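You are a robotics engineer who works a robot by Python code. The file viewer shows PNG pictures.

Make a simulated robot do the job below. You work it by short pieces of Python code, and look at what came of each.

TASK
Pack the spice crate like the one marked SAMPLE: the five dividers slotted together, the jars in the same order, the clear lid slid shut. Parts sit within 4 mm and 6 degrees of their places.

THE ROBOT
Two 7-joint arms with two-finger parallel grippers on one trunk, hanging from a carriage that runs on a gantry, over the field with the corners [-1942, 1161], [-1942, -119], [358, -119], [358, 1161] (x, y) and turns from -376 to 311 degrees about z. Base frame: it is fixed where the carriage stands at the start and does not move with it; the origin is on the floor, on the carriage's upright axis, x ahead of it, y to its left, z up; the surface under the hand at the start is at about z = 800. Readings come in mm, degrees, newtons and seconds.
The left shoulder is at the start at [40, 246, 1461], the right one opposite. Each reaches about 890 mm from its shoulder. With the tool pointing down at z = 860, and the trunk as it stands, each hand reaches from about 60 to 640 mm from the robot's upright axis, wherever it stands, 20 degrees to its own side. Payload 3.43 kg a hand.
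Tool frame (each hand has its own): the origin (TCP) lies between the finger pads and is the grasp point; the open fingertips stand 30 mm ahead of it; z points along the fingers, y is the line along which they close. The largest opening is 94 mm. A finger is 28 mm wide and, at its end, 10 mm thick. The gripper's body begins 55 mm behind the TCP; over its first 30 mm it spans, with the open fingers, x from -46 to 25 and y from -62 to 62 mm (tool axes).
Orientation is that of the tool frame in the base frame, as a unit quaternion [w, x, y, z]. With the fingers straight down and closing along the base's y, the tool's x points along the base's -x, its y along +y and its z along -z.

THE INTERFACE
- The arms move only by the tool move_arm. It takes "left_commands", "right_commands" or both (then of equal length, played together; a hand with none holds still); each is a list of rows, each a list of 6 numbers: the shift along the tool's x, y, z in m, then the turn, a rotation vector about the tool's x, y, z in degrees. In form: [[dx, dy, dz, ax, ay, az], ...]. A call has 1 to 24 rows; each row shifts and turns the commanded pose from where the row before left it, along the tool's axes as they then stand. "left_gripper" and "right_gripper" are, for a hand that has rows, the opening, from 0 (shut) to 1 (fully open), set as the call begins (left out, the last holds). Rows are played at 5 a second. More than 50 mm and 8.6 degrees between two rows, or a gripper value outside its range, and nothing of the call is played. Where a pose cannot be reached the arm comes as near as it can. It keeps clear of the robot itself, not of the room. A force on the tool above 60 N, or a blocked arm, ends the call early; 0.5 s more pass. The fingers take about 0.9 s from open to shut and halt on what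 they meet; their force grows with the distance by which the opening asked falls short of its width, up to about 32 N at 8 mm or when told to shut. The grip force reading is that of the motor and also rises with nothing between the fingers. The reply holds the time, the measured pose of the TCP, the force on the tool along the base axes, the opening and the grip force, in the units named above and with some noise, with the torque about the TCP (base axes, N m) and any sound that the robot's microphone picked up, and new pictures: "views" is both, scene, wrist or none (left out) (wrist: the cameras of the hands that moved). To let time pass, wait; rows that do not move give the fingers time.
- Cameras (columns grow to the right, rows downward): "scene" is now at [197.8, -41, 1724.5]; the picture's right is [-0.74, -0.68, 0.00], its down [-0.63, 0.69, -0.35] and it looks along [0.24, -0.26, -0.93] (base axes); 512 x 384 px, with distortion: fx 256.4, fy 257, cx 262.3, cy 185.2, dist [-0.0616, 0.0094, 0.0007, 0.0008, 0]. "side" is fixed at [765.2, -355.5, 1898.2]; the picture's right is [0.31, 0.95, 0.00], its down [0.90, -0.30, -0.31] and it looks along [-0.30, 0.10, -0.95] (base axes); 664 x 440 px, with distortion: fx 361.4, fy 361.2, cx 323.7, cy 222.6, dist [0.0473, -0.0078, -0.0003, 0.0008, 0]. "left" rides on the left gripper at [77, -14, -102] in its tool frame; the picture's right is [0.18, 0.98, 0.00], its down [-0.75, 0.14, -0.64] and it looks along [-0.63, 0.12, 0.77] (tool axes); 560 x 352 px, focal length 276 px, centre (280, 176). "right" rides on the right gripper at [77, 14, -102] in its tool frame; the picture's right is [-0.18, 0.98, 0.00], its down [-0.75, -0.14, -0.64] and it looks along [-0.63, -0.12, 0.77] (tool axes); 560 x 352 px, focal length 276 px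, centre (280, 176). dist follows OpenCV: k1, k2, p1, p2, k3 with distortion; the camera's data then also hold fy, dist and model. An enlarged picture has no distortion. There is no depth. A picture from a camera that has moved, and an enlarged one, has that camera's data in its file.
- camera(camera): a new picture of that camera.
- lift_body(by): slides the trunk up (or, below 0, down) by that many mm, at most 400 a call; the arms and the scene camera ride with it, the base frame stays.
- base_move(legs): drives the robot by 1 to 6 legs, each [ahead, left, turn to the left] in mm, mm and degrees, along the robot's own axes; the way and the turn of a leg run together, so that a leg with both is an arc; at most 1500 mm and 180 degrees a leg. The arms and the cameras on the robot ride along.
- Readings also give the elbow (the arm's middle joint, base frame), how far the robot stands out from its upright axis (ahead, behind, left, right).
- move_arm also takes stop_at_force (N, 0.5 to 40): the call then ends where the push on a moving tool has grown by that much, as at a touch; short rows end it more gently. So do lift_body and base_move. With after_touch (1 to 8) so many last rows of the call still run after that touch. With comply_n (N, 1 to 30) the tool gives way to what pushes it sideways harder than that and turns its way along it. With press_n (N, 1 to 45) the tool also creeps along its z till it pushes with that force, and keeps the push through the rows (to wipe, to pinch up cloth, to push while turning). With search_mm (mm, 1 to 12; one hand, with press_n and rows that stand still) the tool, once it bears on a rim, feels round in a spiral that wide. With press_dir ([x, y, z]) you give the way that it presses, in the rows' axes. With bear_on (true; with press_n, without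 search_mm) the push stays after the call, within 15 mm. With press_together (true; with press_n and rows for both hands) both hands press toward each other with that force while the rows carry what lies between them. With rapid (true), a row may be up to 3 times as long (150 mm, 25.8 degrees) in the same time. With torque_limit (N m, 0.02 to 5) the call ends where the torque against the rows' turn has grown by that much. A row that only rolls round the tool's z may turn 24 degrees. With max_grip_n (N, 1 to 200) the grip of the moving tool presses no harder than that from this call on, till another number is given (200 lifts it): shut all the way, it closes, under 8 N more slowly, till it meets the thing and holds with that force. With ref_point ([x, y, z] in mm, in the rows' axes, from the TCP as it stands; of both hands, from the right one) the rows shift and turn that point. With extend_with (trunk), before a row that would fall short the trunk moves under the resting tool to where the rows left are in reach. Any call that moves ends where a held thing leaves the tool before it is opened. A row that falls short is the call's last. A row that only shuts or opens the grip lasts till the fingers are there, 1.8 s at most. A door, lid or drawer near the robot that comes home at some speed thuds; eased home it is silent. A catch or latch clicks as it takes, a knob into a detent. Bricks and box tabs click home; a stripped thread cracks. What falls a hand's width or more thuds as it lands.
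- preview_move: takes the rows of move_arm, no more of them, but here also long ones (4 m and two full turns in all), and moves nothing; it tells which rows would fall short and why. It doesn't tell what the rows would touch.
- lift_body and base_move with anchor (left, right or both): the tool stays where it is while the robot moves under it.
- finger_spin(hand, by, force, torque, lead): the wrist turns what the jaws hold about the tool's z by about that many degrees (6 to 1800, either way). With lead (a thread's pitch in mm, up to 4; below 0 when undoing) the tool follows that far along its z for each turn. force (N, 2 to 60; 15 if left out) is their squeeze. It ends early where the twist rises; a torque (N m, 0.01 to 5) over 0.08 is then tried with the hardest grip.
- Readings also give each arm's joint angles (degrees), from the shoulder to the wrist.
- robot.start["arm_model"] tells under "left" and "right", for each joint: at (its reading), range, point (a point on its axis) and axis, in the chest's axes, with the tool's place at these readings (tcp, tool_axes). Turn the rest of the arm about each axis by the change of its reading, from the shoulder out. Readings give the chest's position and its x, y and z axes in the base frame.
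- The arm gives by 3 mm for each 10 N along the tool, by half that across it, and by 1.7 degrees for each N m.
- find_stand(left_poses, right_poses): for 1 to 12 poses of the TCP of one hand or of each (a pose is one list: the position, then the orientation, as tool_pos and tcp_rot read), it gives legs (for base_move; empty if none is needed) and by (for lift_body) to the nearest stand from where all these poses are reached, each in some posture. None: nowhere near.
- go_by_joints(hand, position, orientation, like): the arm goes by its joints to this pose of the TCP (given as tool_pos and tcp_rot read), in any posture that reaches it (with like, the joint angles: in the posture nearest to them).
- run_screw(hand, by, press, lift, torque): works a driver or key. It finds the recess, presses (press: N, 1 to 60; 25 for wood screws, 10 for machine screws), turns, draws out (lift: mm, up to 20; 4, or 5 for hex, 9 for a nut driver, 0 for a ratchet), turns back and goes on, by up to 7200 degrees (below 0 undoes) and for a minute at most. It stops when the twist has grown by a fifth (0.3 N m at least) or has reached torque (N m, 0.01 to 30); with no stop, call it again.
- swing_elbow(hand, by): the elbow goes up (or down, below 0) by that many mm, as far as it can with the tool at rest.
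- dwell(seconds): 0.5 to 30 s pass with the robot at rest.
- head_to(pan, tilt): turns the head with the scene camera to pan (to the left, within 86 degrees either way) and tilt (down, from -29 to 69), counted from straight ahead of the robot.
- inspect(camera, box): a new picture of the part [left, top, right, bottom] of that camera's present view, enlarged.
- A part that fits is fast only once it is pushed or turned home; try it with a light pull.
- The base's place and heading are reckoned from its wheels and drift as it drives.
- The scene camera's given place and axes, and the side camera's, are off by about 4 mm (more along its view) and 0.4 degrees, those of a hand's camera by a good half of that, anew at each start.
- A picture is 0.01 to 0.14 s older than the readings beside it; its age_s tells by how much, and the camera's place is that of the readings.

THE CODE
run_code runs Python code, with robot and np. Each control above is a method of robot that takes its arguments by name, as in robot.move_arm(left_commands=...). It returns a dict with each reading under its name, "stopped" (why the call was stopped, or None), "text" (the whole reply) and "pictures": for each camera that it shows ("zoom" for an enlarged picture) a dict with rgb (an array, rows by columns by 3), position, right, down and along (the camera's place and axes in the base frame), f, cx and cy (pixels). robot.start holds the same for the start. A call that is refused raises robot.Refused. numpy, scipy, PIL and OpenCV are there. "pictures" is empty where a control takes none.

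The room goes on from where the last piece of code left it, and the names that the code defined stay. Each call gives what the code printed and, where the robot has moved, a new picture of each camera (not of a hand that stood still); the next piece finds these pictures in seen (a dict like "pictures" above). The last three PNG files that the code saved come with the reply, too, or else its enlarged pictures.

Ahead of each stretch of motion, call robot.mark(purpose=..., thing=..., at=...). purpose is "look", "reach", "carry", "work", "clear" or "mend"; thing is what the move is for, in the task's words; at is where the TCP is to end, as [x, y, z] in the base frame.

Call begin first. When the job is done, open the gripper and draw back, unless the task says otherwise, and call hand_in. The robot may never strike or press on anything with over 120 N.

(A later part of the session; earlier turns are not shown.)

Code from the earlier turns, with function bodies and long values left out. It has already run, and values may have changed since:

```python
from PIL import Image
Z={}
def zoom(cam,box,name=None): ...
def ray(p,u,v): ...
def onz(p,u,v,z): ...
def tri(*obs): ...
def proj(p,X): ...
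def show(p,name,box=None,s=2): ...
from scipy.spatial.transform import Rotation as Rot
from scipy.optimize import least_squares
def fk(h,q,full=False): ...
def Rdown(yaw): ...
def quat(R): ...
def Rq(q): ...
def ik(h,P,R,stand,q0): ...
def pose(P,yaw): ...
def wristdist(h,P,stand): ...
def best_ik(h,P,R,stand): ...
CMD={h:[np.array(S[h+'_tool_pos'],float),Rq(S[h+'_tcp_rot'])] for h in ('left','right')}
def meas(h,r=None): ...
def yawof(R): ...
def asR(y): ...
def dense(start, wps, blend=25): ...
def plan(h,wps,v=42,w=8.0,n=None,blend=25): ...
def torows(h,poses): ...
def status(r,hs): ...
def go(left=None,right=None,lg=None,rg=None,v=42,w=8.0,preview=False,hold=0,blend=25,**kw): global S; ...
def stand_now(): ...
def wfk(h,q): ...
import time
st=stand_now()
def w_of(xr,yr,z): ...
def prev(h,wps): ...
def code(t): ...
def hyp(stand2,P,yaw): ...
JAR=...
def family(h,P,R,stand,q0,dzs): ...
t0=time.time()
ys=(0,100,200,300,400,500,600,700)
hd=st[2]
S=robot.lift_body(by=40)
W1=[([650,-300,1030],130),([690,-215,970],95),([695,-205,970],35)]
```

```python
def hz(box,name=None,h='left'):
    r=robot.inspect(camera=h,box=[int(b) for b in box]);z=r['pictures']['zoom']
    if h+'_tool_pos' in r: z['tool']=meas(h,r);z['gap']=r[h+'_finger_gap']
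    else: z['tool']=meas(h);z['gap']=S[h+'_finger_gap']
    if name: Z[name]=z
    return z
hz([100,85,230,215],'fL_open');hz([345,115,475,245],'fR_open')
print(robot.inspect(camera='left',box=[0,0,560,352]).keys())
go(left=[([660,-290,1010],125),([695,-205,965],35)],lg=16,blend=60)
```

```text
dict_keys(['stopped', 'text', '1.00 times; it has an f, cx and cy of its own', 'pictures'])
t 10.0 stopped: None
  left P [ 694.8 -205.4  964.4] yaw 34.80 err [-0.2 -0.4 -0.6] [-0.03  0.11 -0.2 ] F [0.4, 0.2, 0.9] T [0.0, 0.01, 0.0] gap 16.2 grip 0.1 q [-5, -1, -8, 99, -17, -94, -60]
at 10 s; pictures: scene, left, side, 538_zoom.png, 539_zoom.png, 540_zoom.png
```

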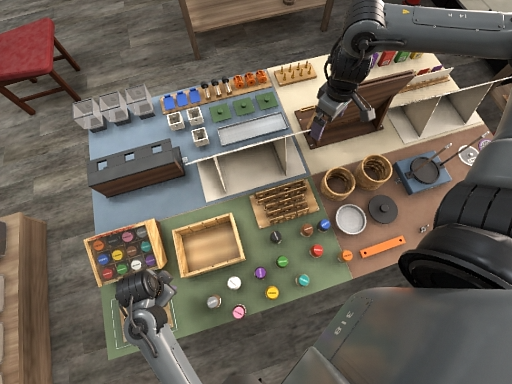

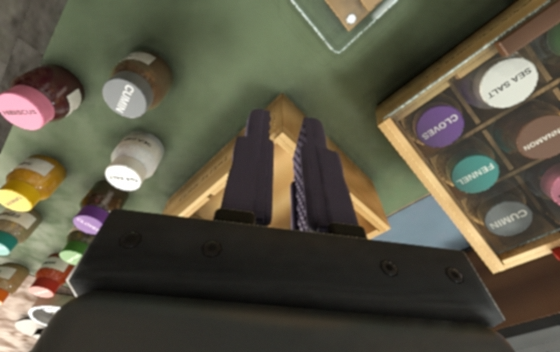

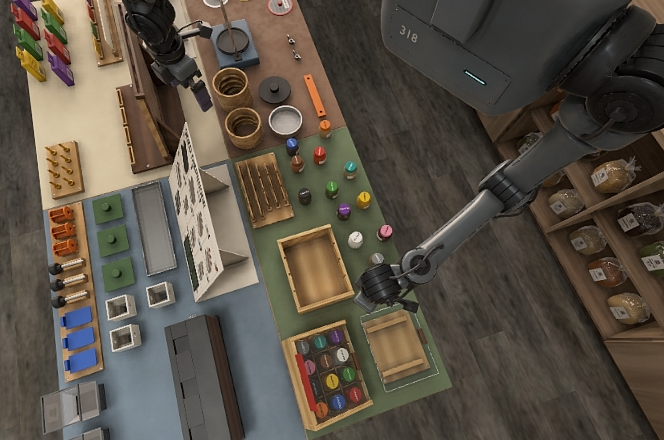

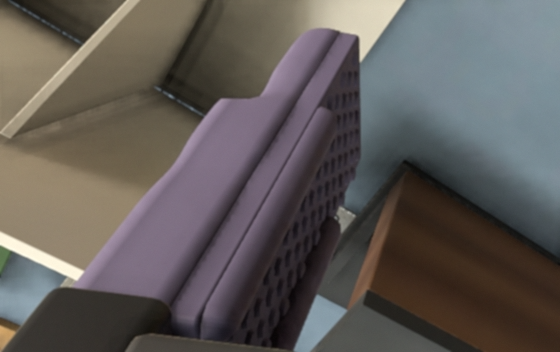

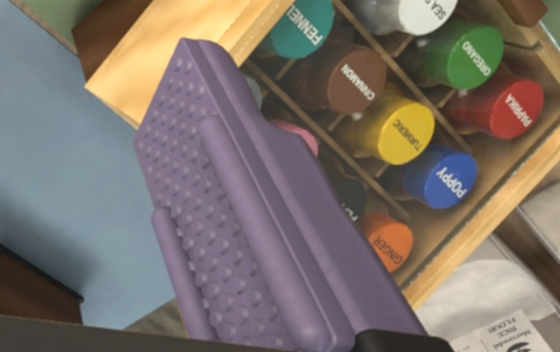

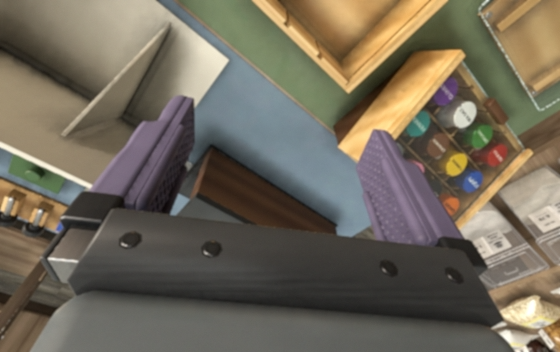

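```python
zoom('scene',[165,208,255,281],'c2_crate');hz([370,10,560,200],'l2_sample');hz([150,85,400,245],'l2_crate')
```

```text
at 10 s; pictures: 543_zoom.png, 544_zoom.png, 545_zoom.png
```

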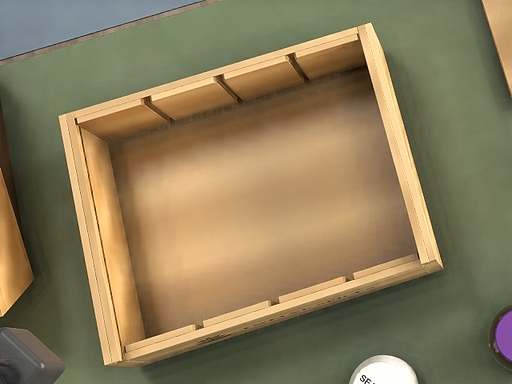

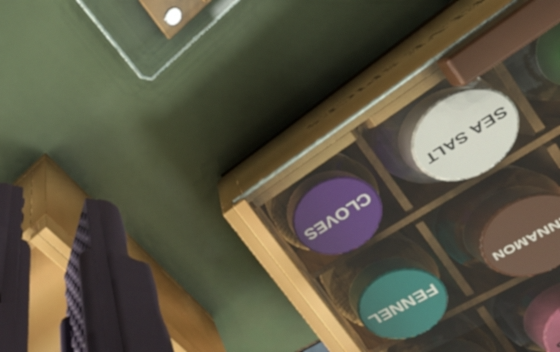

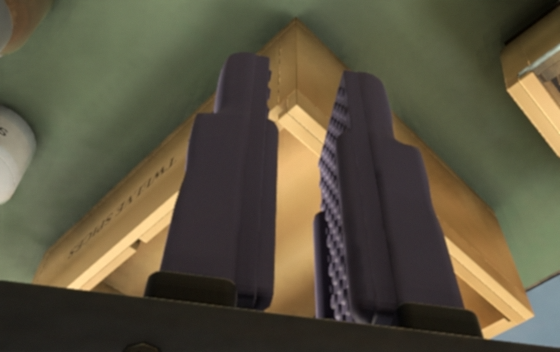

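```python
zoom('scene',[80,215,170,290],'c2_sample');hz([0,40,190,200],'l2_jars');hz([420,130,560,280],'l2_sample2')
```

```text
at 10 s; pictures: 546_zoom.png, 547_zoom.png, 548_zoom.png
```

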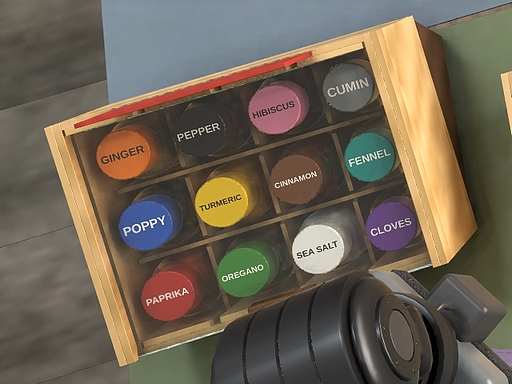

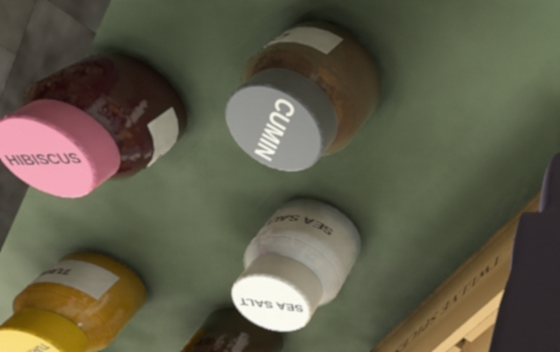

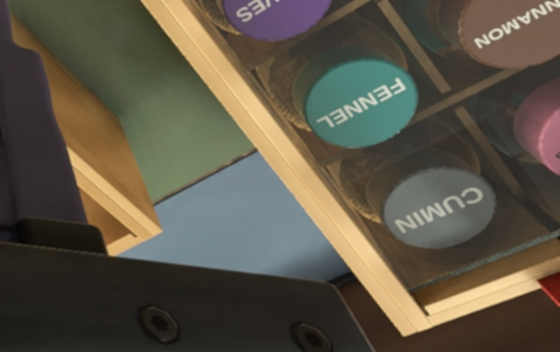

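```python
def leg_to(x,y,hd):
    s=stand_now();d=Rot.from_euler('z',-s[2],degrees=True).apply([x-s[0],y-s[1],0]);th=hd-s[2]
    k=1 if abs(th)<1e-6 else np.radians(th/2)/np.sin(np.radians(th/2))
    a=k*Rot.from_euler('z',-th/2,degrees=True).apply(d);return [float(a[0]),float(a[1]),float(th)]
lg_=leg_to(130,70,-95);print(lg_)
S=robot.base_move(legs=[lg_])
S=robot.head_to(pan=35,tilt=69)
for h in CMD: CMD[h]=list(meas(h))
status(S,['left','right']);print(stand_now(),S['robot x, y, heading'])
```

```text
[-66.32920442039574, -220.95601179303105, -35.236641887371135]
t 14.3 stopped: None
  left P [ 255.6 -337.9  966.4] yaw -0.57 err [0. 0. 0.] [0. 0. 0.] F [-0.4, -0.2, 0.0] T [0.01, -0.01, 0.02] gap 16.2 grip 0.0 q [-5, -1, -8, 99, -17, -94, -60]
  right P [-362.6 -228.4 1185.8] yaw 84.89 err [0. 0. 0.] [0. 0. 0.] F [-0.3, 0.8, 0.0] T [-0.04, -0.01, 0.0] gap 93.8 grip 0.1 q [-49, 94, 38, 118, -79, -3, 120]
(130.7, 71.4, np.float64(-95.10624172054028), 1498.6) [131.1, 68.3, -95.1]
at 14 s; pictures: scene, right, left, side
```

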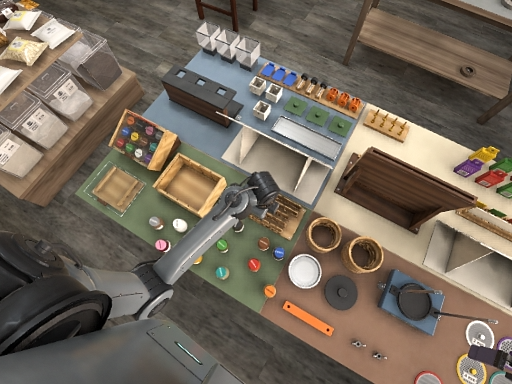

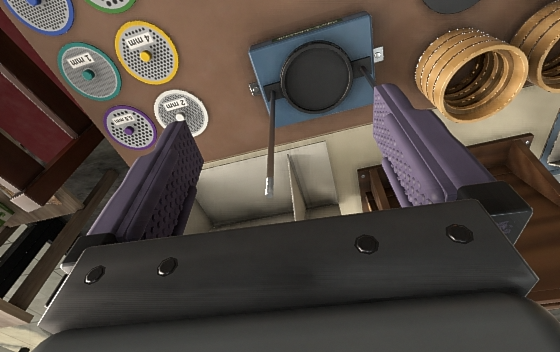

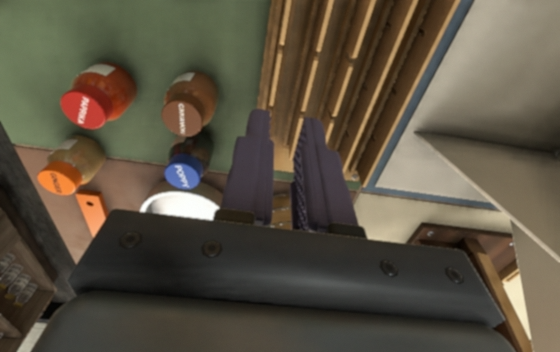

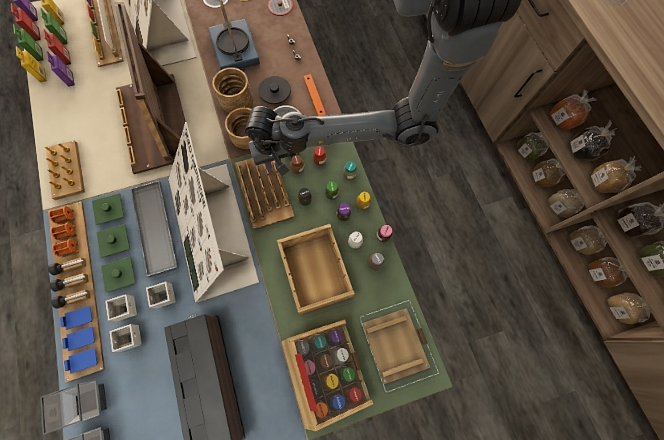

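```python
hz([240,0,420,113],'l3_rackA');hz([240,100,420,213],'l3_rackB');zoom('scene',[150,145,235,225],'c3_crate')
def totool(z):
    P,R=z['tool'];q=dict(z);q['position']=R.T@(z['position']-P)
    for k in ('right','down','along'): q[k]=R.T@z[k]
    return q
for n in ('fL_open','fR_open','l2_crate','l3_rackA'):
    q=totool(Z[n]);print(n,q['position'],np.array2string(np.array([q['right'],q['down'],q['along']]),precision=4),q['f'],q['cx'],q['cy'])
def ony(p,u,v,y):
    o,d=ray(p,u,v);return o+d*(y-o[1])/d[1]
for n,u,v,y in (('fL_open',358,38,-47),('fL_open',361,157,-47),('fR_open',183,39,47),('fR_open',134,143,47)):
    print(n,onz(totool(Z[n]),u,v,30),ony(totool(Z[n]),u,v,y))
```

```text
fL_open [  75.1  -14.8 -102. ] [[ 0.1834  0.983  -0.0006]
 [-0.7533  0.1403 -0.6426]
 [-0.6317  0.1184  0.7662]] 746.8 591.4 246.4
fR_open [  75.1  -14.8 -102. ] [[ 0.1834  0.983  -0.0006]
 [-0.7533  0.1403 -0.6426]
 [-0.6317  0.1184  0.7662]] 746.8 -72.0 165.2
l2_crate [  76.5  -14.4 -101.8] [[ 0.183   0.9831  0.0005]
 [-0.7546  0.1407 -0.6408]
 [-0.6301  0.1169  0.7677]] 606.8 291.0 200.2
l3_rackA [  77.3  -14.7 -101.4] [[ 0.1864  0.9825  0.0015]
 [-0.7541  0.144  -0.6409]
 [-0.6298  0.1184  0.7677]] 858.1 124.4 547.6
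fL_open [  8.2 -46.6  30. ] [  7.4 -47.   31.6]
fL_open [-18.5 -46.4  30. ] [-20.4 -47.   32.7]
fR_open [ 8.4 50.2 30. ] [11.6 47.  23.6]
fR_open [-18.9  50.   30. ] [-14.5  47.   23.9]
at 14 s; pictures: 552_zoom.png, 553_zoom.png, 554_zoom.png
```

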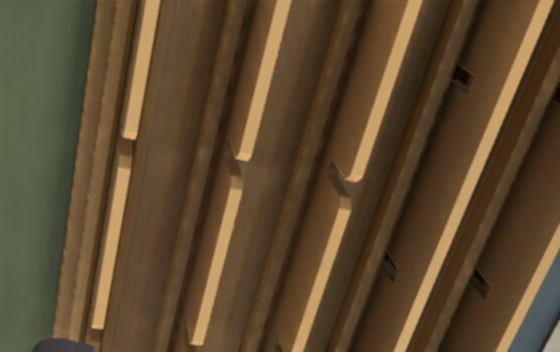

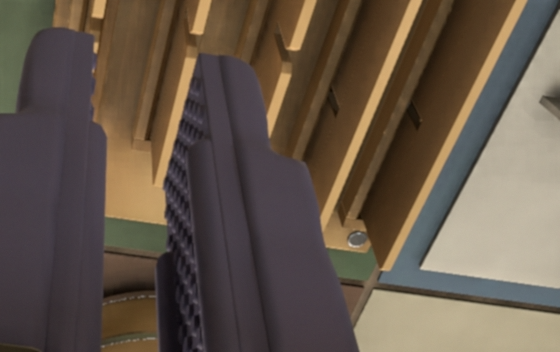

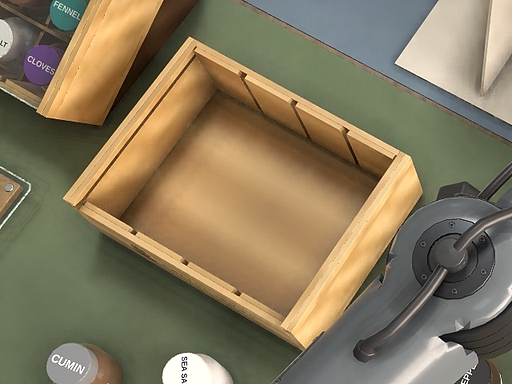

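```python
a_,t_=np.radians(10.6),np.radians(40)
CN=np.array([77.0,-14.4,-101.8]);
AL=np.array([-np.sin(t_)*np.cos(a_),np.sin(t_)*np.sin(a_),np.cos(t_)]);RI=np.array([np.sin(a_),np.cos(a_),0]);DN=np.cross(AL,RI)
RN=np.array([RI,DN,AL]).T   # camera axes in the tool frame
def toolpose_of(z):
    Rc=np.array([z['right'],z['down'],z['along']]).T;U,_,V=np.linalg.svd(Rc);R=(U@V)@RN.T
    return z['position']-R@CN,R
CAL=np.zeros(6)
def cam(z,cal=None,pose_=None):
    cal=CAL if cal is None else cal
    P,R=pose_ if pose_ is not None else z.get('pose') or toolpose_of(z)
    Rc=R@Rot.from_rotvec(np.radians(cal[3:])).as_matrix()@RN
    q={k:z[k] for k in ('rgb','f','cx','cy')};q['position']=P+R@(CN+cal[:3]);q['right'],q['down'],q['along']=Rc.T
    return q
I0=(np.zeros(3),np.eye(3))
def tcam(z,cal=None): return cam(z,cal,I0)
def avgpose(n=8):
    Ps=[];Rs=[]
    for i in range(n):
        P,R=toolpose_of(robot.camera(camera='left')['pictures']['left']);Ps.append(P);Rs.append(R)
    return np.mean(Ps,0),Rot.from_matrix(np.array(Rs)).mean().as_matrix(),np.array(Ps),Rot.from_matrix(np.array(Rs))
P,R,Ps,Rs=avgpose();print(Ps,np.array2string(Rs.as_euler('zyx',degrees=True),precision=2),meas('left')[0])
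hz([235,100,335,163],'f16')
def grid(z,name,box=None,s=2,pts=None,lines=None,step=20):
    from PIL import ImageDraw
    im=Image.fromarray(z['rgb']);box=box or (0,0,im.width,im.height)
    im=im.crop(box);im=im.resize((int(im.width*s),int(im.height*s)),Image.BICUBIC);d=ImageDraw.Draw(im)
    T=lambda p:((p[0]+.5-box[0])*s,(p[1]+.5-box[1])*s)
    for x in range(-(-box[0]//step)*step,box[2],step): d.line([T((x,box[1])),(T((x,box[1]))[0],8)],fill=(255,255,0));d.text((T((x,0))[0]+2,8),str(x),fill=(255,255,0))
    for y in range(-(-box[1]//step)*step,box[3],step): d.line([(0,T((0,y))[1]),(8,T((0,y))[1])],fill=(255,255,0));d.text((10,T((0,y))[1]-5),str(y),fill=(255,255,0))
    for p in pts or []:
        x,y=T(p);d.ellipse([x-2,y-2,x+2,y+2],outline=(255,0,0))
    for a,b in lines or []: d.line([T(a),T(b)],fill=(0,255,255))
    im.save(name+'.png')
grid(Z['f16'],'g1');grid(Z['fL_open'],'g2',(260,0,400,180),4);grid(Z['fR_open'],'g3',(110,10,270,190),4)
```

```text
[[ 256.1 -337.6  965.8]
 [ 256.1 -337.6  965.8]
 [ 256.1 -337.6  965.8]
 [ 256.1 -337.6  965.8]
 [ 256.1 -337.6  965.8]
 [ 256.1 -337.6  965.8]
 [ 256.1 -337.6  965.8]
 [ 256.1 -337.6  965.8]] [[   0.43   -0.1  -179.89]
 [   0.43   -0.1  -179.89]
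 [   0.43   -0.1  -179.89]
 [   0.43   -0.1  -179.89]
 [   0.43   -0.1  -179.89]
 [   0.43   -0.1  -179.89]
 [   0.43   -0.1  -179.89]
 [   0.43   -0.1  -179.89]] [ 255.6 -337.9  966.4]
at 14 s; pictures: g1.png, g2.png, g3.png
```

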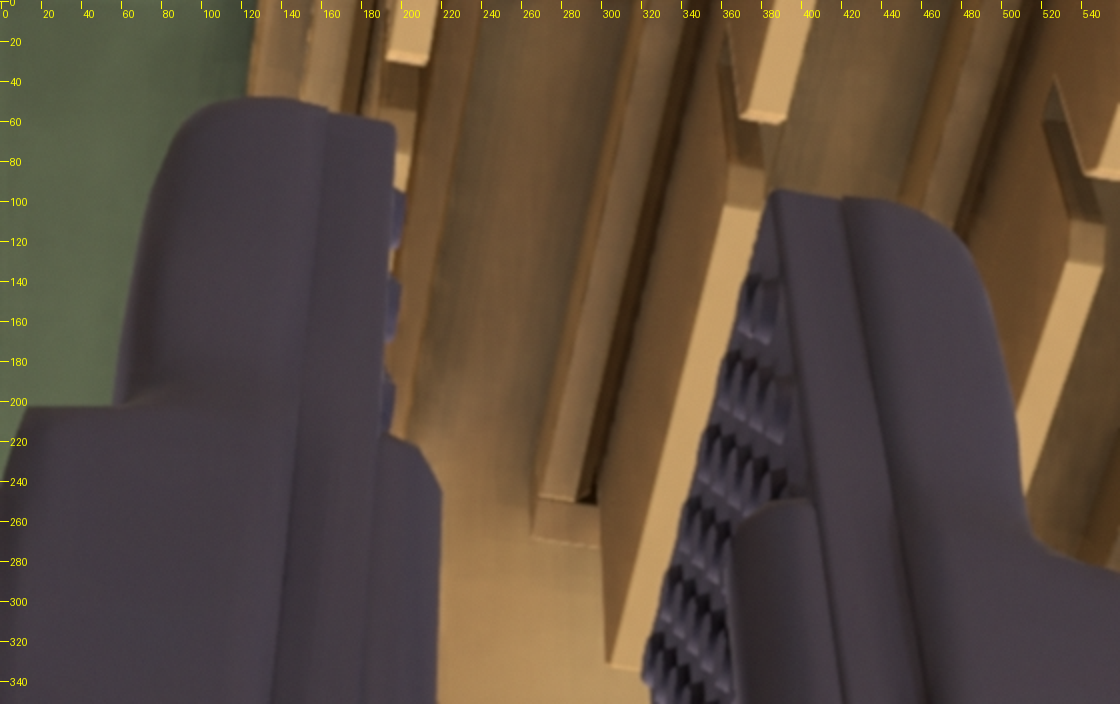

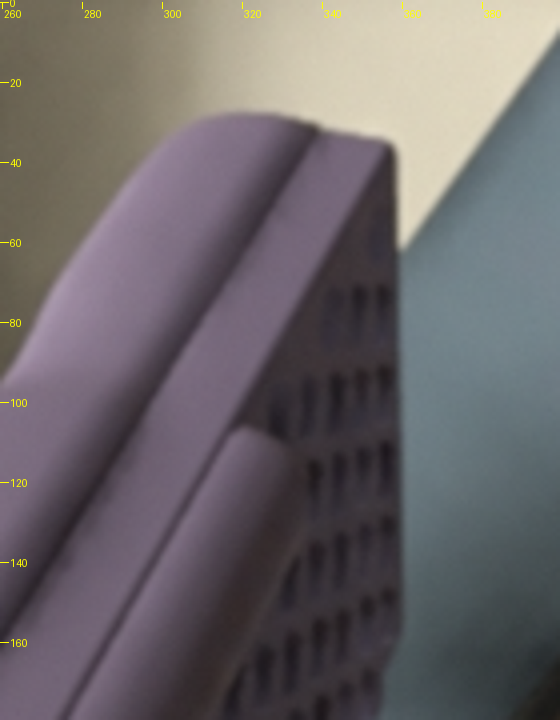

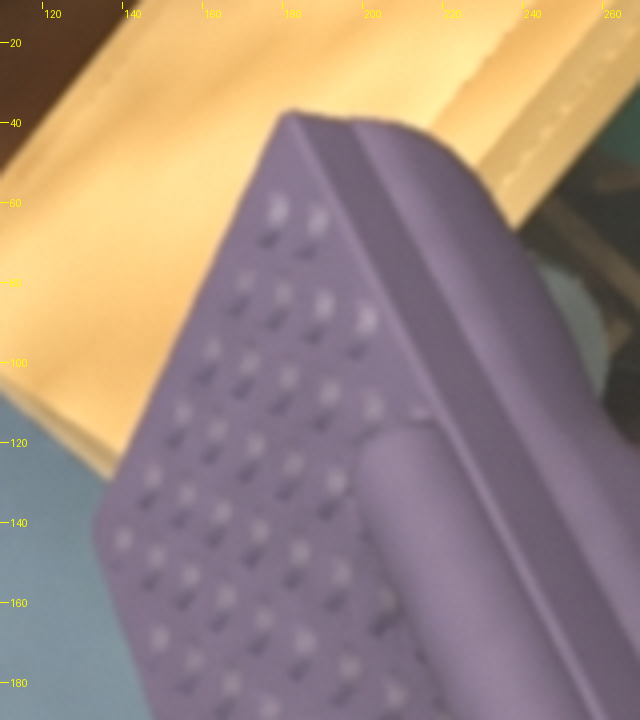

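```python
FO=[('fL_open',358.5,34.5,1,-1,93.9),('fL_open',360,160,-1,-1,93.9),('fR_open',180,36,1,1,93.9),('fR_open',132,141,-1,1,93.9),('f16',197,60,1,-1,16.2),('f16',385,93,1,1,16.2),('f16',319,334,-1,1,16.2)]
def fres(cal,w,g,zt=30):
    out=[]
    for n,u,v,sx,sy,gap in FO:
        c=tcam(Z[n],cal);out+=list((proj(c,[sx*w,sy*(gap/2+g),zt])-[u,v])*150/c['f']/0.2)
    return out
def f(x): return np.r_[fres(x[:6],x[6],x[7]),x[:3]/2.5,x[3:6]/0.25]
s=least_squares(f,np.r_[np.zeros(6),14,0]);print(np.array2string(s.x,precision=2),s.fun)
CAL=s.x[:6].copy()
for zt in (829,832,835):
    A=cam(Z['l3_rackA']);F=cam(Z['f16'])
    print(zt,'d1',onz(A,149,1,zt),onz(A,130,133,zt),onz(A,123,169,zt),onz(A,97,327,zt),'\n    d2',onz(A,283,1,zt),onz(A,245,156,zt),onz(A,235,191,zt),onz(A,197,343,zt),onz(F,311,332,zt),'\n    d3',onz(A,354,177,zt),onz(A,344,210,zt),'L1',onz(A,541,1,zt),onz(A,400,350,zt),'L2',onz(A,504,350,zt))
print(onz(cam(Z['l3_rackB']),357,239,806))
```

```text
[ 2.7  -1.74  0.36 -0.09  0.09  0.11 14.02  0.8 ] [-0.4  0.6  0.1  0.1  0.4 -0.3 -1.   2.7  0.2  0.2 -0.5 -0.5  1.2 -2.9
  1.1 -0.7  0.1 -0.4  0.4  0.5]
829 d1 [ 306.2 -333.4  829. ] [ 276.9 -334.2  829. ] [ 267.9 -333.9  829. ] [ 222.4 -334.1  829. ] 
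    d2 [ 311.7 -364.5  829. ] [ 276.7 -364.8  829. ] [ 267.6 -364.5  829. ] [ 222.5 -364.6  829. ] [ 164.2 -364.2  829. ] 
    d3 [ 276.7 -394.7  829. ] [ 268. -395.  829.] L1 [ 322.4 -424.5  829. ] [ 231.1 -425.8  829. ] L2 [ 236.6 -456.9  829. ]
832 d1 [ 306.6 -333.3  832. ] [ 277.7 -334.   832. ] [ 268.8 -333.8  832. ] [ 223.8 -333.9  832. ] 
    d2 [ 312. -364.  832.] [ 277.5 -364.3  832. ] [ 268.5 -364.   832. ] [ 224.  -364.1  832. ] [ 166.3 -363.7  832. ] 
    d3 [ 277.4 -393.8  832. ] [ 268.8 -394.1  832. ] L1 [ 322.5 -423.2  832. ] [ 232.4 -424.5  832. ] L2 [ 237.8 -455.2  832. ]
835 d1 [ 307.  -333.1  835. ] [ 278.4 -333.9  835. ] [ 269.6 -333.6  835. ] [ 225.3 -333.8  835. ] 
    d2 [ 312.4 -363.5  835. ] [ 278.2 -363.7  835. ] [ 269.4 -363.4  835. ] [ 225.4 -363.5  835. ] [ 168.5 -363.1  835. ] 
    d3 [ 278.2 -392.9  835. ] [ 269.7 -393.2  835. ] L1 [ 322.7 -421.9  835. ] [ 233.7 -423.2  835. ] L2 [ 239.1 -453.5  835. ]
[ 135.3 -451.9  806. ]
at 14 s; pictures: none, as the robot has not moved
```

```python
z=zoom('side',[232,150,296,226],'s3_rack')
grid(Z['s1_rack'],'g1',(170,20,490,410),3)
for zt in (832,846):
    print([onz(Z['s1_rack'],u,v,zt) for u,v in ((396,131),(353,144),(311,156),(420,202),(377,214),(334,227),(197,83),(238,71))])
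```

```text
[array([ 218.5, -336.8,  832. ]), array([ 218.7, -364.8,  832. ]), array([ 218.4, -392. ,  832. ]), array([ 269.9, -336. ,  832. ]), array([ 269.3, -363.5,  832. ]), array([ 269.4, -391.1,  832. ]), array([ 146.7, -447.2,  832. ]), array([ 146.6, -420.5,  832. ])]
[array([ 225.7, -337. ,  846. ]), array([ 225.9, -364.7,  846. ]), array([ 225.6, -391.5,  846. ]), array([ 276.4, -336.3,  846. ]), array([ 275.8, -363.4,  846. ]), array([ 275.9, -390.6,  846. ]), array([ 154.8, -446. ,  846. ]), array([ 154.7, -419.6,  846. ])]
at 14 s; pictures: g1.png
```

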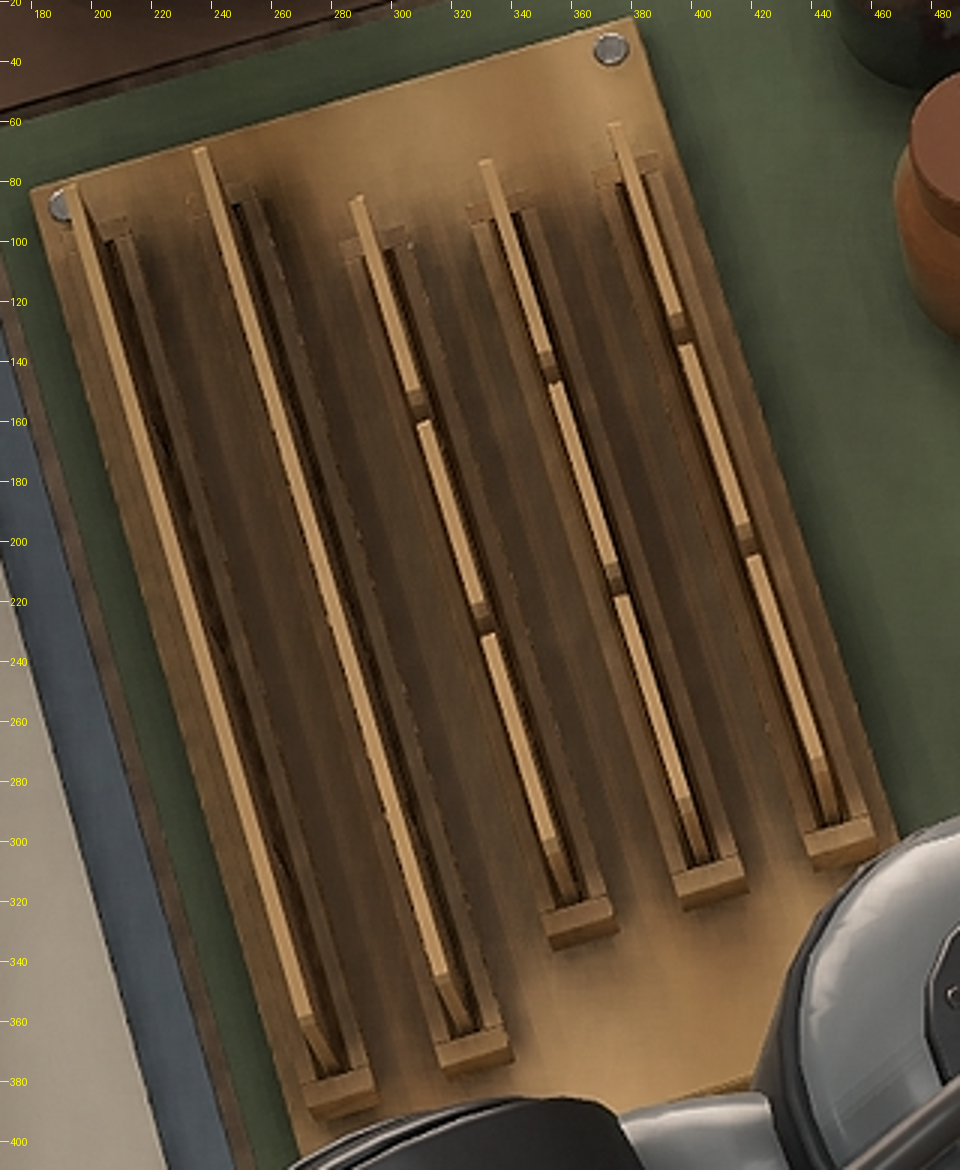

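```python
robot.mark(purpose='reach',thing='first short divider',at=[252,-333,858])
go(left=[([252.5,-333,892],0)],lg=16,views='none')
hz([230,0,400,107],'l4_A');hz([235,85,375,173],'l4_B')
grid(Z['l4_A'],'g1');grid(Z['l4_B'],'g2');grid(Z['l3_rackA'],'g3')
```

```text
t 15.2 stopped: None
  left P [ 256.2 -332.7  887.7] yaw 0.11 err [ 3.7  0.3 -4.3] [0.11 0.11 0.11] F [-0.9, -0.1, -0.4] T [0.0, -0.01, 0.02] gap 16.2 grip 0.1 q [-3, 3, -13, 85, -15, -82, -57]
at 15 s; pictures: scene, left, side, g1.png, g2.png, g3.png
```

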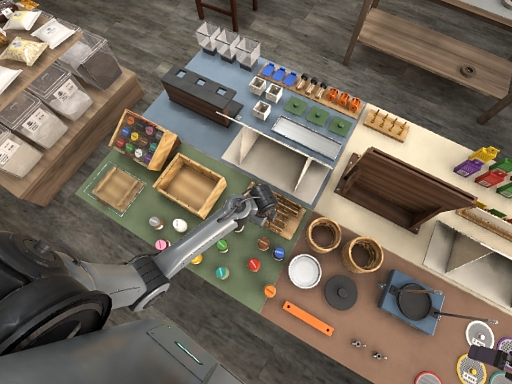

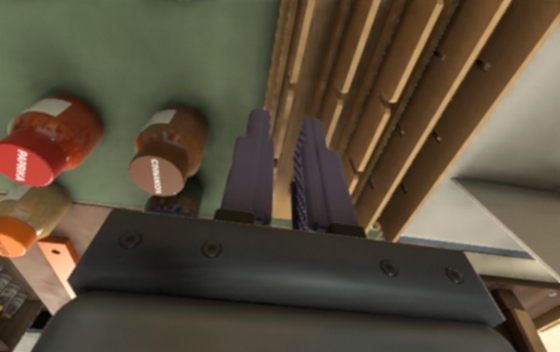

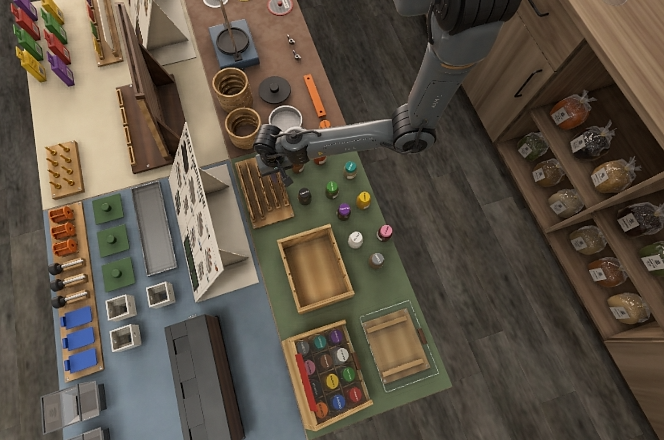

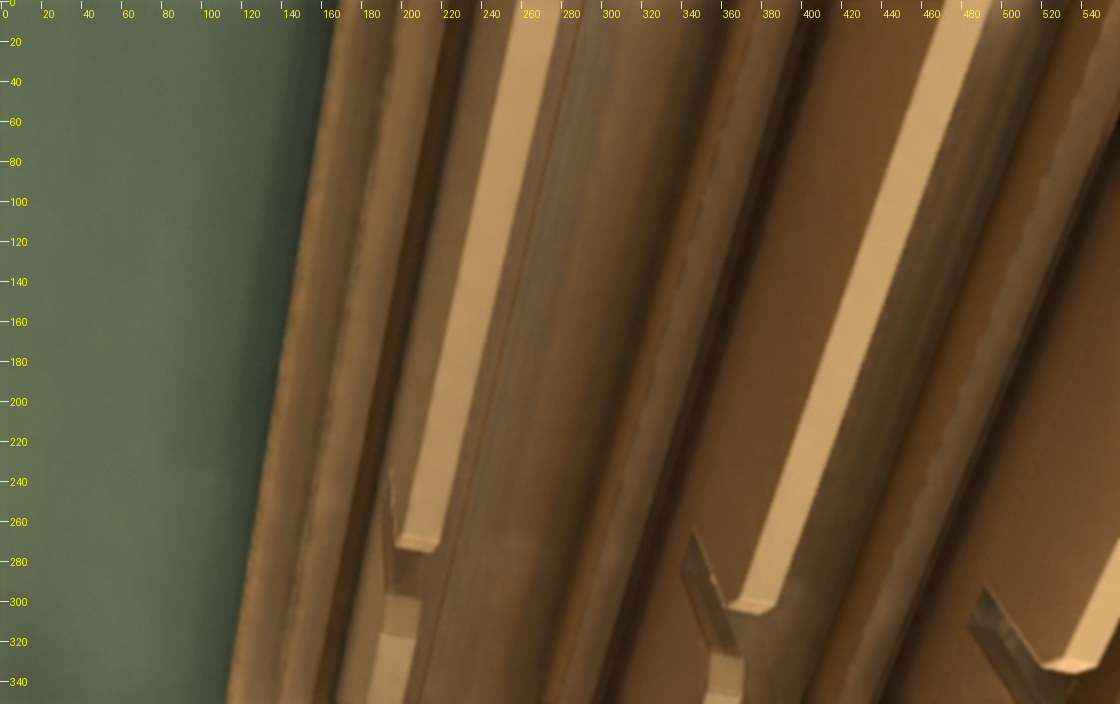

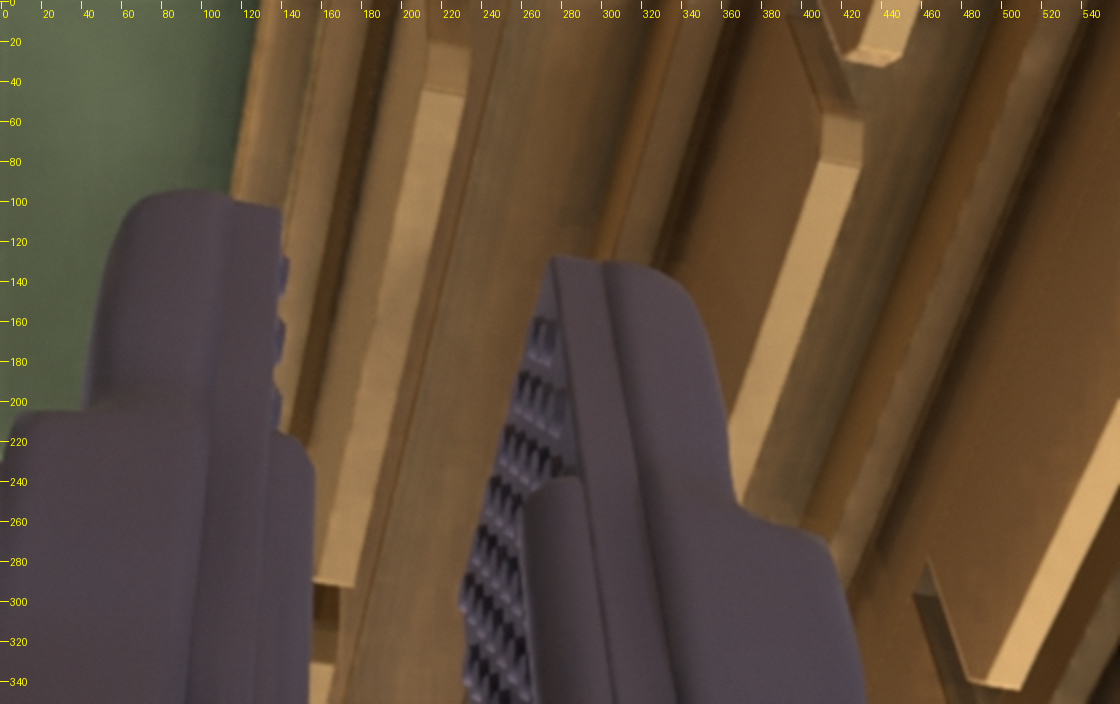

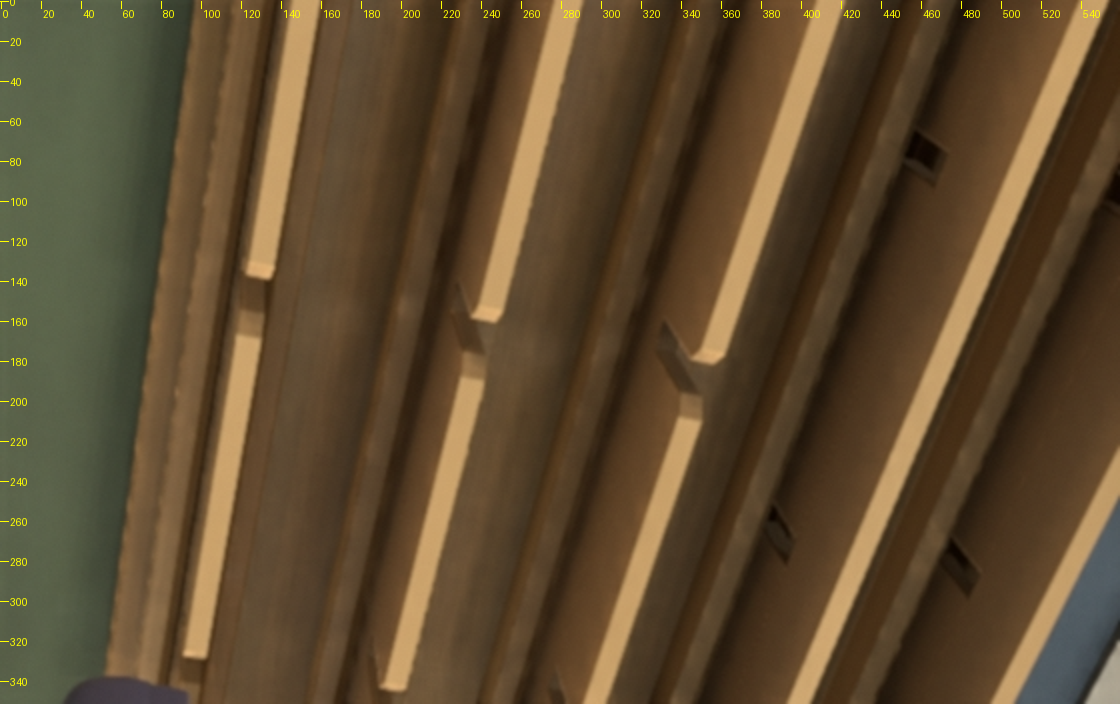

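```python
print(S['text']);print(toolpose_of(Z['l4_A'])[0],toolpose_of(Z['l4_B'])[0],toolpose_of(seen['left'])[0])
A3,A4,B4=cam(Z['l3_rackA']),cam(Z['l4_A']),cam(Z['l4_B'])
print(tri((A3,124,167),(A4,198.5,317)),tri((A3,235.5,188),(B4,419,81)),tri((A3,97,328),(B4,166,291)),tri((A3,355,174),(A4,538,329)))
r=robot.dwell(seconds=0.5);print(r['text'])
```

```text
time_s: 15.2
left_tool_pos: [256.2, -332.7, 887.7]
left_tcp_rot: [-0.001, 1.0, 0.001, -0.001]
left_ft_force: [-0.9, -0.1, -0.4]
left_torque: [0.0, -0.01, 0.02]
left_finger_gap: 16.2
left_grasp_force: 0.1
left_joint angles: [-3.1, 2.8, -12.7, 85.4, -15.1, -81.6, -57.0]
left_elbow: [379.5, -6.4, 1159.8]
right_tool_pos: [-362.6, -228.5, 1185.9]
right_tcp_rot: [0.001, 0.738, 0.675, 0.0]
right_ft_force: [-0.2, 0.7, 0.0]
right_torque: [0.02, 0.02, 0.02]
right_finger_gap: 93.8
right_grasp_force: 0.0
right_joint angles: [-49.0, 94.2, 38.0, 117.5, -78.9, -2.6, 120.2]
right_elbow: [-458.4, 30.6, 1511.2]
left joints allow a turn about the tool's z of: [250.0, -140.0]
trunk travel left (down, up): [-653.0, 128.0]
robot x, y, heading: [131.1, 68.3, -95.1]
stands out: [442.0, 94.0, 316.0, 654.0]
chest position: [130.7, 71.3, 1498.7]
chest axes: [[-0.0889, -0.996, 0.0001], [0.996, -0.0889, 0.0], [0.0, 0.0001, 1.0]]
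head pan, tilt: [35.0, 68.8]
[ 255.4 -330.9  887.9] [ 255.4 -330.9  887.9] [ 255.4 -330.9  887.9]
(array([ 270.9, -333.2,  838.3]), [0.5222472400136704, 0.5222472400136904]) (array([ 270.9, -362.5,  838.6]), [0.28229177809879796, 0.2822917780988895]) (array([ 226.2, -333.1,  838.1]), [0.5670286247535139, 0.5670286247535294]) (array([ 279.8, -391.6,  839.1]), [0.09965934515268622, 0.09965934515257614])
time_s: 15.7
left_tool_pos: [256.3, -332.3, 887.9]
left_tcp_rot: [-0.001, 1.0, 0.0, -0.001]
left_ft_force: [-0.1, 0.1, -0.1]
left_mean force: [-0.15, -0.1, -0.14]
left_torque: [0.02, 0.0, 0.03]
left_finger_gap: 16.2
left_grasp_force: 0.0
left_joint angles: [-3.2, 2.8, -12.7, 85.6, -15.1, -81.6, -57.1]
left_elbow: [379.7, -1.9, 1159.7]
right_tool_pos: [-362.6, -228.4, 1185.8]
right_tcp_rot: [0.001, 0.738, 0.675, 0.0]
right_ft_force: [0.0, -0.5, 0.0]
right_mean force: [0.1, 0.04, -0.16]
right_torque: [-0.03, 0.02, -0.02]
right_finger_gap: 93.8
right_grasp_force: 0.1
right_joint angles: [-49.0, 94.2, 38.0, 117.5, -78.9, -2.6, 120.2]
right_elbow: [-458.4, 30.6, 1511.2]
trunk travel left (down, up): [-653.0, 128.0]
robot x, y, heading: [131.1, 68.3, -95.1]
stands out: [442.0, 94.0, 316.0, 654.0]
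chest position: [130.7, 71.4, 1498.6]
chest axes: [[-0.089, -0.996, 0.0], [0.996, -0.089, 0.0], [0.0, 0.0, 1.0]]
head pan, tilt: [35.0, 68.8]
at 16 s; pictures: scene, side
```

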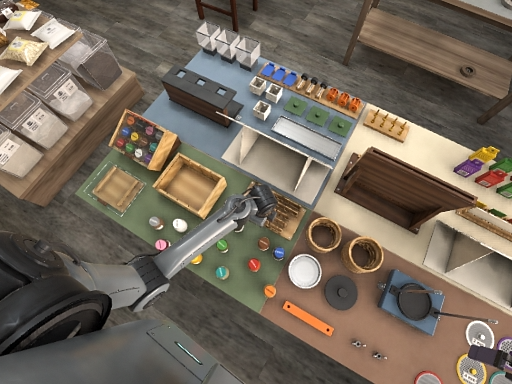

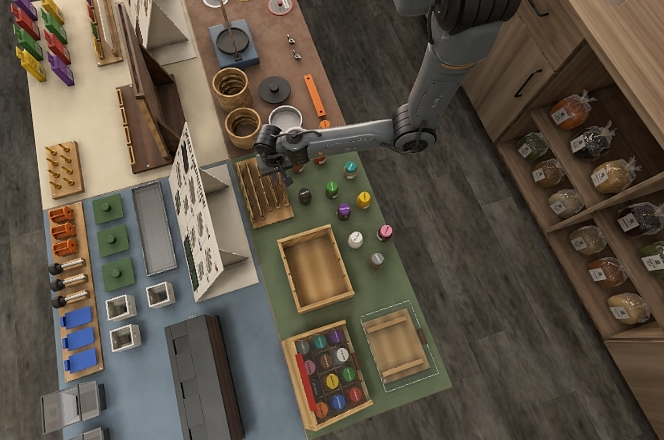

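```python
S=r
def pr(x,p=2): return np.array2string(np.array(x),precision=p,suppress_small=True)
for zt in (838,846,850):
    a=[onz(A3,*p,zt) for p in ((130,131),(245,154),(355,174),(124,167),(235.5,188),(97,328))]
    b=[onz(A4,*p,zt) for p in ((210,268),(378,299),(538,329),(198.5,317))]+[onz(B4,*p,zt) for p in ((419,81),(166,291))]
    print(zt);print(np.array(a)[:,:2].T);print(np.array(b)[:,:2].T)
z=robot.camera(camera='left')['pictures']['left']
for zz in (Z['l3_rackA'],Z['l4_A'],z):
    P,R=toolpose_of(zz);print(zz['position'],pr(P),pr(np.degrees(Rot.from_matrix(R@Rdown(0).T).as_rotvec())),zz['age_s'])
print(wfk('left',S['left_joint angles'])[0])
```

```text
838
[[ 279.6  279.4  279.7  271.   271.   226.4]
 [-333.6 -363.1 -392.  -333.6 -362.9 -333.7]]
[[ 279.4  279.4  279.3  270.5  270.5  226. ]
 [-332.8 -362.5 -392.1 -332.7 -362.5 -332.6]]
846
[[ 281.6  281.4  281.6  273.3  273.2  230.2]
 [-333.2 -361.7 -389.6 -333.2 -361.4 -333.3]]
[[ 282.3  282.3  282.3  273.9  273.9  231.8]
 [-331.9 -360.  -388.1 -331.8 -360.  -331.7]]
850
[[ 282.6  282.4  282.6  274.4  274.4  232.1]
 [-333.  -360.9 -388.4 -333.  -360.7 -333.1]]
[[ 283.8  283.8  283.8  275.6  275.6  234.7]
 [-331.4 -358.8 -386.  -331.3 -358.8 -331.2]]
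[ 333.4 -324.  1067.5] [ 256.12 -337.63  965.81] [ 0.11  0.1  -0.43] 0.027
[ 332.4 -316.8  989.8] [ 255.4  -330.86  887.95] [0.23 0.01 0.05] 0.053
[ 332.6 -316.4  990. ] [ 255.54 -330.47  888.2 ] [0.18 0.04 0.  ] 0.03
[ 255.8 -330.4  886.3]
at 16 s; pictures: none, as the robot has not moved
```

```python
CMD['left']=[meas('left')[0],Rdown(0)]
P=CMD['left'][0]+[-1.4,-0.8,-30]
robot.mark(purpose='reach',thing='first short divider',at=list(P))
go(left=[(P,0)],lg=12,v=16,stop_at_force=8)
print(pr(toolpose_of(robot.camera(camera='left')['pictures']['left'])[0]))
def grip(gap,n=1,**kw):
    global S
    S=robot.move_arm(left_commands=[[0]*6]*n,left_gripper=gap/94,**kw);status(S,['left']);return S
if not S['stopped']:
    grip(0)
    hz([230,60,400,167],'l5')
```

```text
t 17.3 stopped: None
  left P [ 251.9 -332.8  859.7] yaw 0.00 err [-3.   0.3  1.8] [0.11 0.11 0.  ] F [0.1, 0.0, -0.1] T [0.01, 0.0, 0.0] gap 12.4 grip 0.1 q [-1, 4, -15, 79, -14, -77, -56]
[ 253.11 -334.05  859.64]
t 18.1 stopped: None
  left P [ 251.8 -332.7  859.7] yaw 0.00 err [-3.1  0.4  1.8] [0.11 0.11 0.  ] F [0.6, -0.4, 0.0] T [0.01, 0.0, 0.04] gap 1.8 grip 32.0 q [-1, 4, -15, 79, -14, -77, -56]
at 18 s; pictures: scene, left, side, 575_zoom.png
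```

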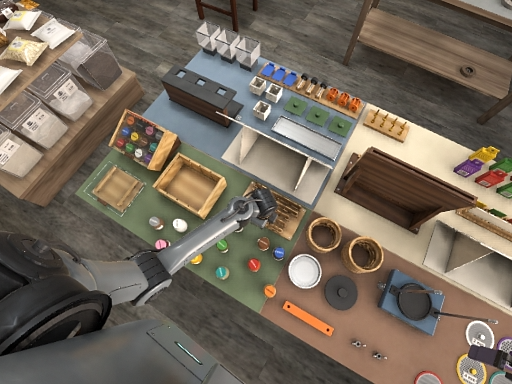

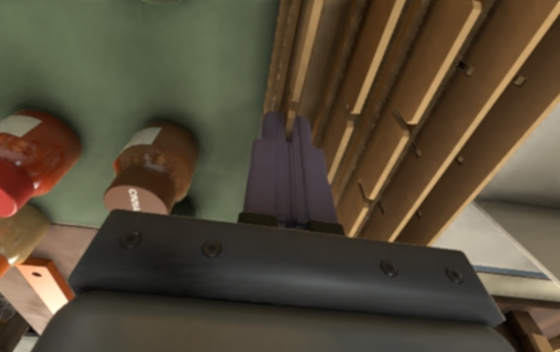

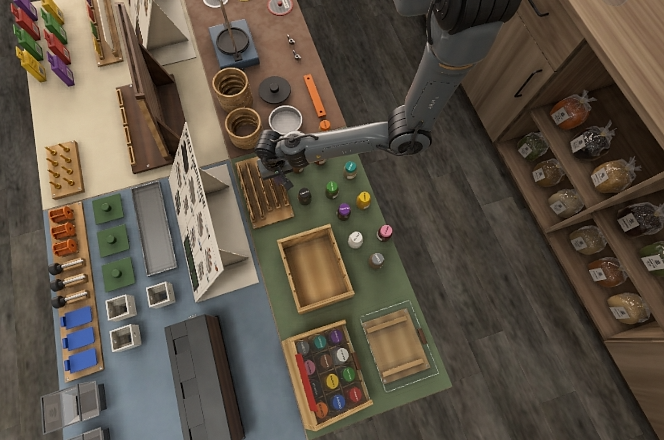

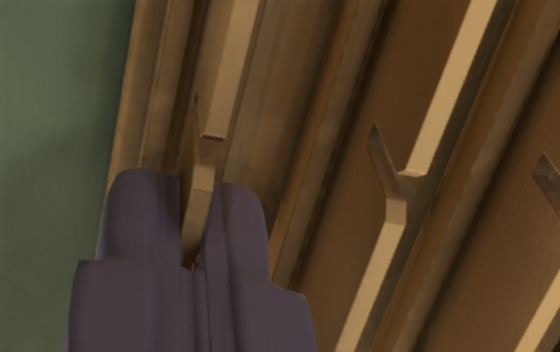

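```python
grid(Z['l5'],'g1')
obs={'l3_rackA':((245,154),(235.5,188),(355,174),(344,208.5)),'l4_A':((378,299),None,(538,329),None),'l4_B':(None,(419,81),None,None),'l5':((414,170),(395,224),None,None)}
for zt in (846,848,850):
  print(zt)
  for n,o in obs.items():
    z=Z[n];Pc,Rc=toolpose_of(z)
    for nm,ps in (('cam',(Pc,Rc)),('tool',z['tool']),('toolP+camR',(z['tool'][0],Rc))):
        print('  ',n,nm,[pr(onz(cam(z,None,ps),*p,zt)[:2],1) for p in o if p])
for n in obs: print(n,pr(Z[n]['tool'][0]),pr(toolpose_of(Z[n])[0]),pr(np.degrees(Rot.from_matrix(toolpose_of(Z[n])[1]@Rdown(0).T).as_rotvec())),pr(np.degrees(Rot.from_matrix(Z[n]['tool'][1]@Rdown(0).T).as_rotvec())))
```

```text
846
   l3_rackA cam ['[ 281.4 -361.7]', '[ 273.2 -361.4]', '[ 281.6 -389.6]', '[ 273.2 -389.7]']
   l3_rackA tool ['[ 280.4 -362.3]', '[ 272.2 -362.1]', '[ 280.5 -390.3]', '[ 272.1 -390.4]']
   l3_rackA toolP+camR ['[ 280.7 -362. ]', '[ 272.6 -361.8]', '[ 281. -390.]', '[ 272.5 -390.2]']
   l4_A cam ['[ 282.3 -360. ]', '[ 282.3 -388.1]']
   l4_A tool ['[ 283.2 -361.9]', '[ 283.1 -389.9]']
   l4_A toolP+camR ['[ 283.2 -361.8]', '[ 283.2 -389.8]']
   l4_B cam ['[ 273.9 -360. ]']
   l4_B tool ['[ 274.7 -361.9]']
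   l4_B toolP+camR ['[ 274.8 -361.8]']
   l5 cam ['[ 281.8 -362.5]', '[ 273.2 -362.8]']
   l5 tool ['[ 280.6 -361.2]', '[ 272.  -361.5]']
   l5 toolP+camR ['[ 280.6 -361.2]', '[ 272.  -361.6]']
848
   l3_rackA cam ['[ 281.9 -361.3]', '[ 273.8 -361.1]', '[ 282.1 -389. ]', '[ 273.8 -389.1]']
   l3_rackA tool ['[ 280.9 -362. ]', '[ 272.8 -361.7]', '[ 281.  -389.7]', '[ 272.7 -389.8]']
   l3_rackA toolP+camR ['[ 281.2 -361.7]', '[ 273.1 -361.5]', '[ 281.5 -389.4]', '[ 273.1 -389.5]']
   l4_A cam ['[ 283.1 -359.4]', '[ 283. -387.]']
   l4_A tool ['[ 283.9 -361.2]', '[ 283.9 -388.8]']
   l4_A toolP+camR ['[ 284.  -361.2]', '[ 283.9 -388.8]']
   l4_B cam ['[ 274.8 -359.4]']
   l4_B tool ['[ 275.6 -361.2]']
   l4_B toolP+camR ['[ 275.7 -361.2]']
   l5 cam ['[ 282.7 -361.7]', '[ 274.3 -362. ]']
   l5 tool ['[ 281.5 -360.4]', '[ 273.1 -360.8]']
   l5 toolP+camR ['[ 281.5 -360.5]', '[ 273.1 -360.8]']
850
   l3_rackA cam ['[ 282.4 -360.9]', '[ 274.4 -360.7]', '[ 282.6 -388.4]', '[ 274.3 -388.5]']
   l3_rackA tool ['[ 281.4 -361.6]', '[ 273.4 -361.4]', '[ 281.5 -389.1]', '[ 273.2 -389.2]']
   l3_rackA toolP+camR ['[ 281.7 -361.3]', '[ 273.7 -361.1]', '[ 281.9 -388.8]', '[ 273.6 -388.9]']
   l4_A cam ['[ 283.8 -358.8]', '[ 283.8 -386. ]']
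   l4_A tool ['[ 284.7 -360.6]', '[ 284.6 -387.8]']
   l4_A toolP+camR ['[ 284.7 -360.5]', '[ 284.7 -387.7]']
   l4_B cam ['[ 275.6 -358.8]']
   l4_B tool ['[ 276.5 -360.6]']
   l4_B toolP+camR ['[ 276.5 -360.5]']
   l5 cam ['[ 283.6 -360.9]', '[ 275.3 -361.2]']
   l5 tool ['[ 282.4 -359.7]', '[ 274.1 -360. ]']
   l5 toolP+camR ['[ 282.4 -359.7]', '[ 274.1 -360. ]']
l3_rackA [ 255.6 -337.9  966.4] [ 256.12 -337.63  965.81] [ 0.11  0.1  -0.43] [ 0.    0.23 -0.57]
l4_A [ 256.2 -332.7  887.7] [ 255.4  -330.86  887.95] [0.23 0.01 0.05] [0.11 0.11 0.11]
l4_B [ 256.2 -332.7  887.7] [ 255.4  -330.86  887.95] [0.23 0.01 0.05] [0.11 0.11 0.11]
l5 [ 251.8 -332.7  859.7] [ 252.99 -333.95  859.66] [0.09 0.06 0.  ] [0.11 0.11 0.  ]
at 18 s; pictures: g1.png
```

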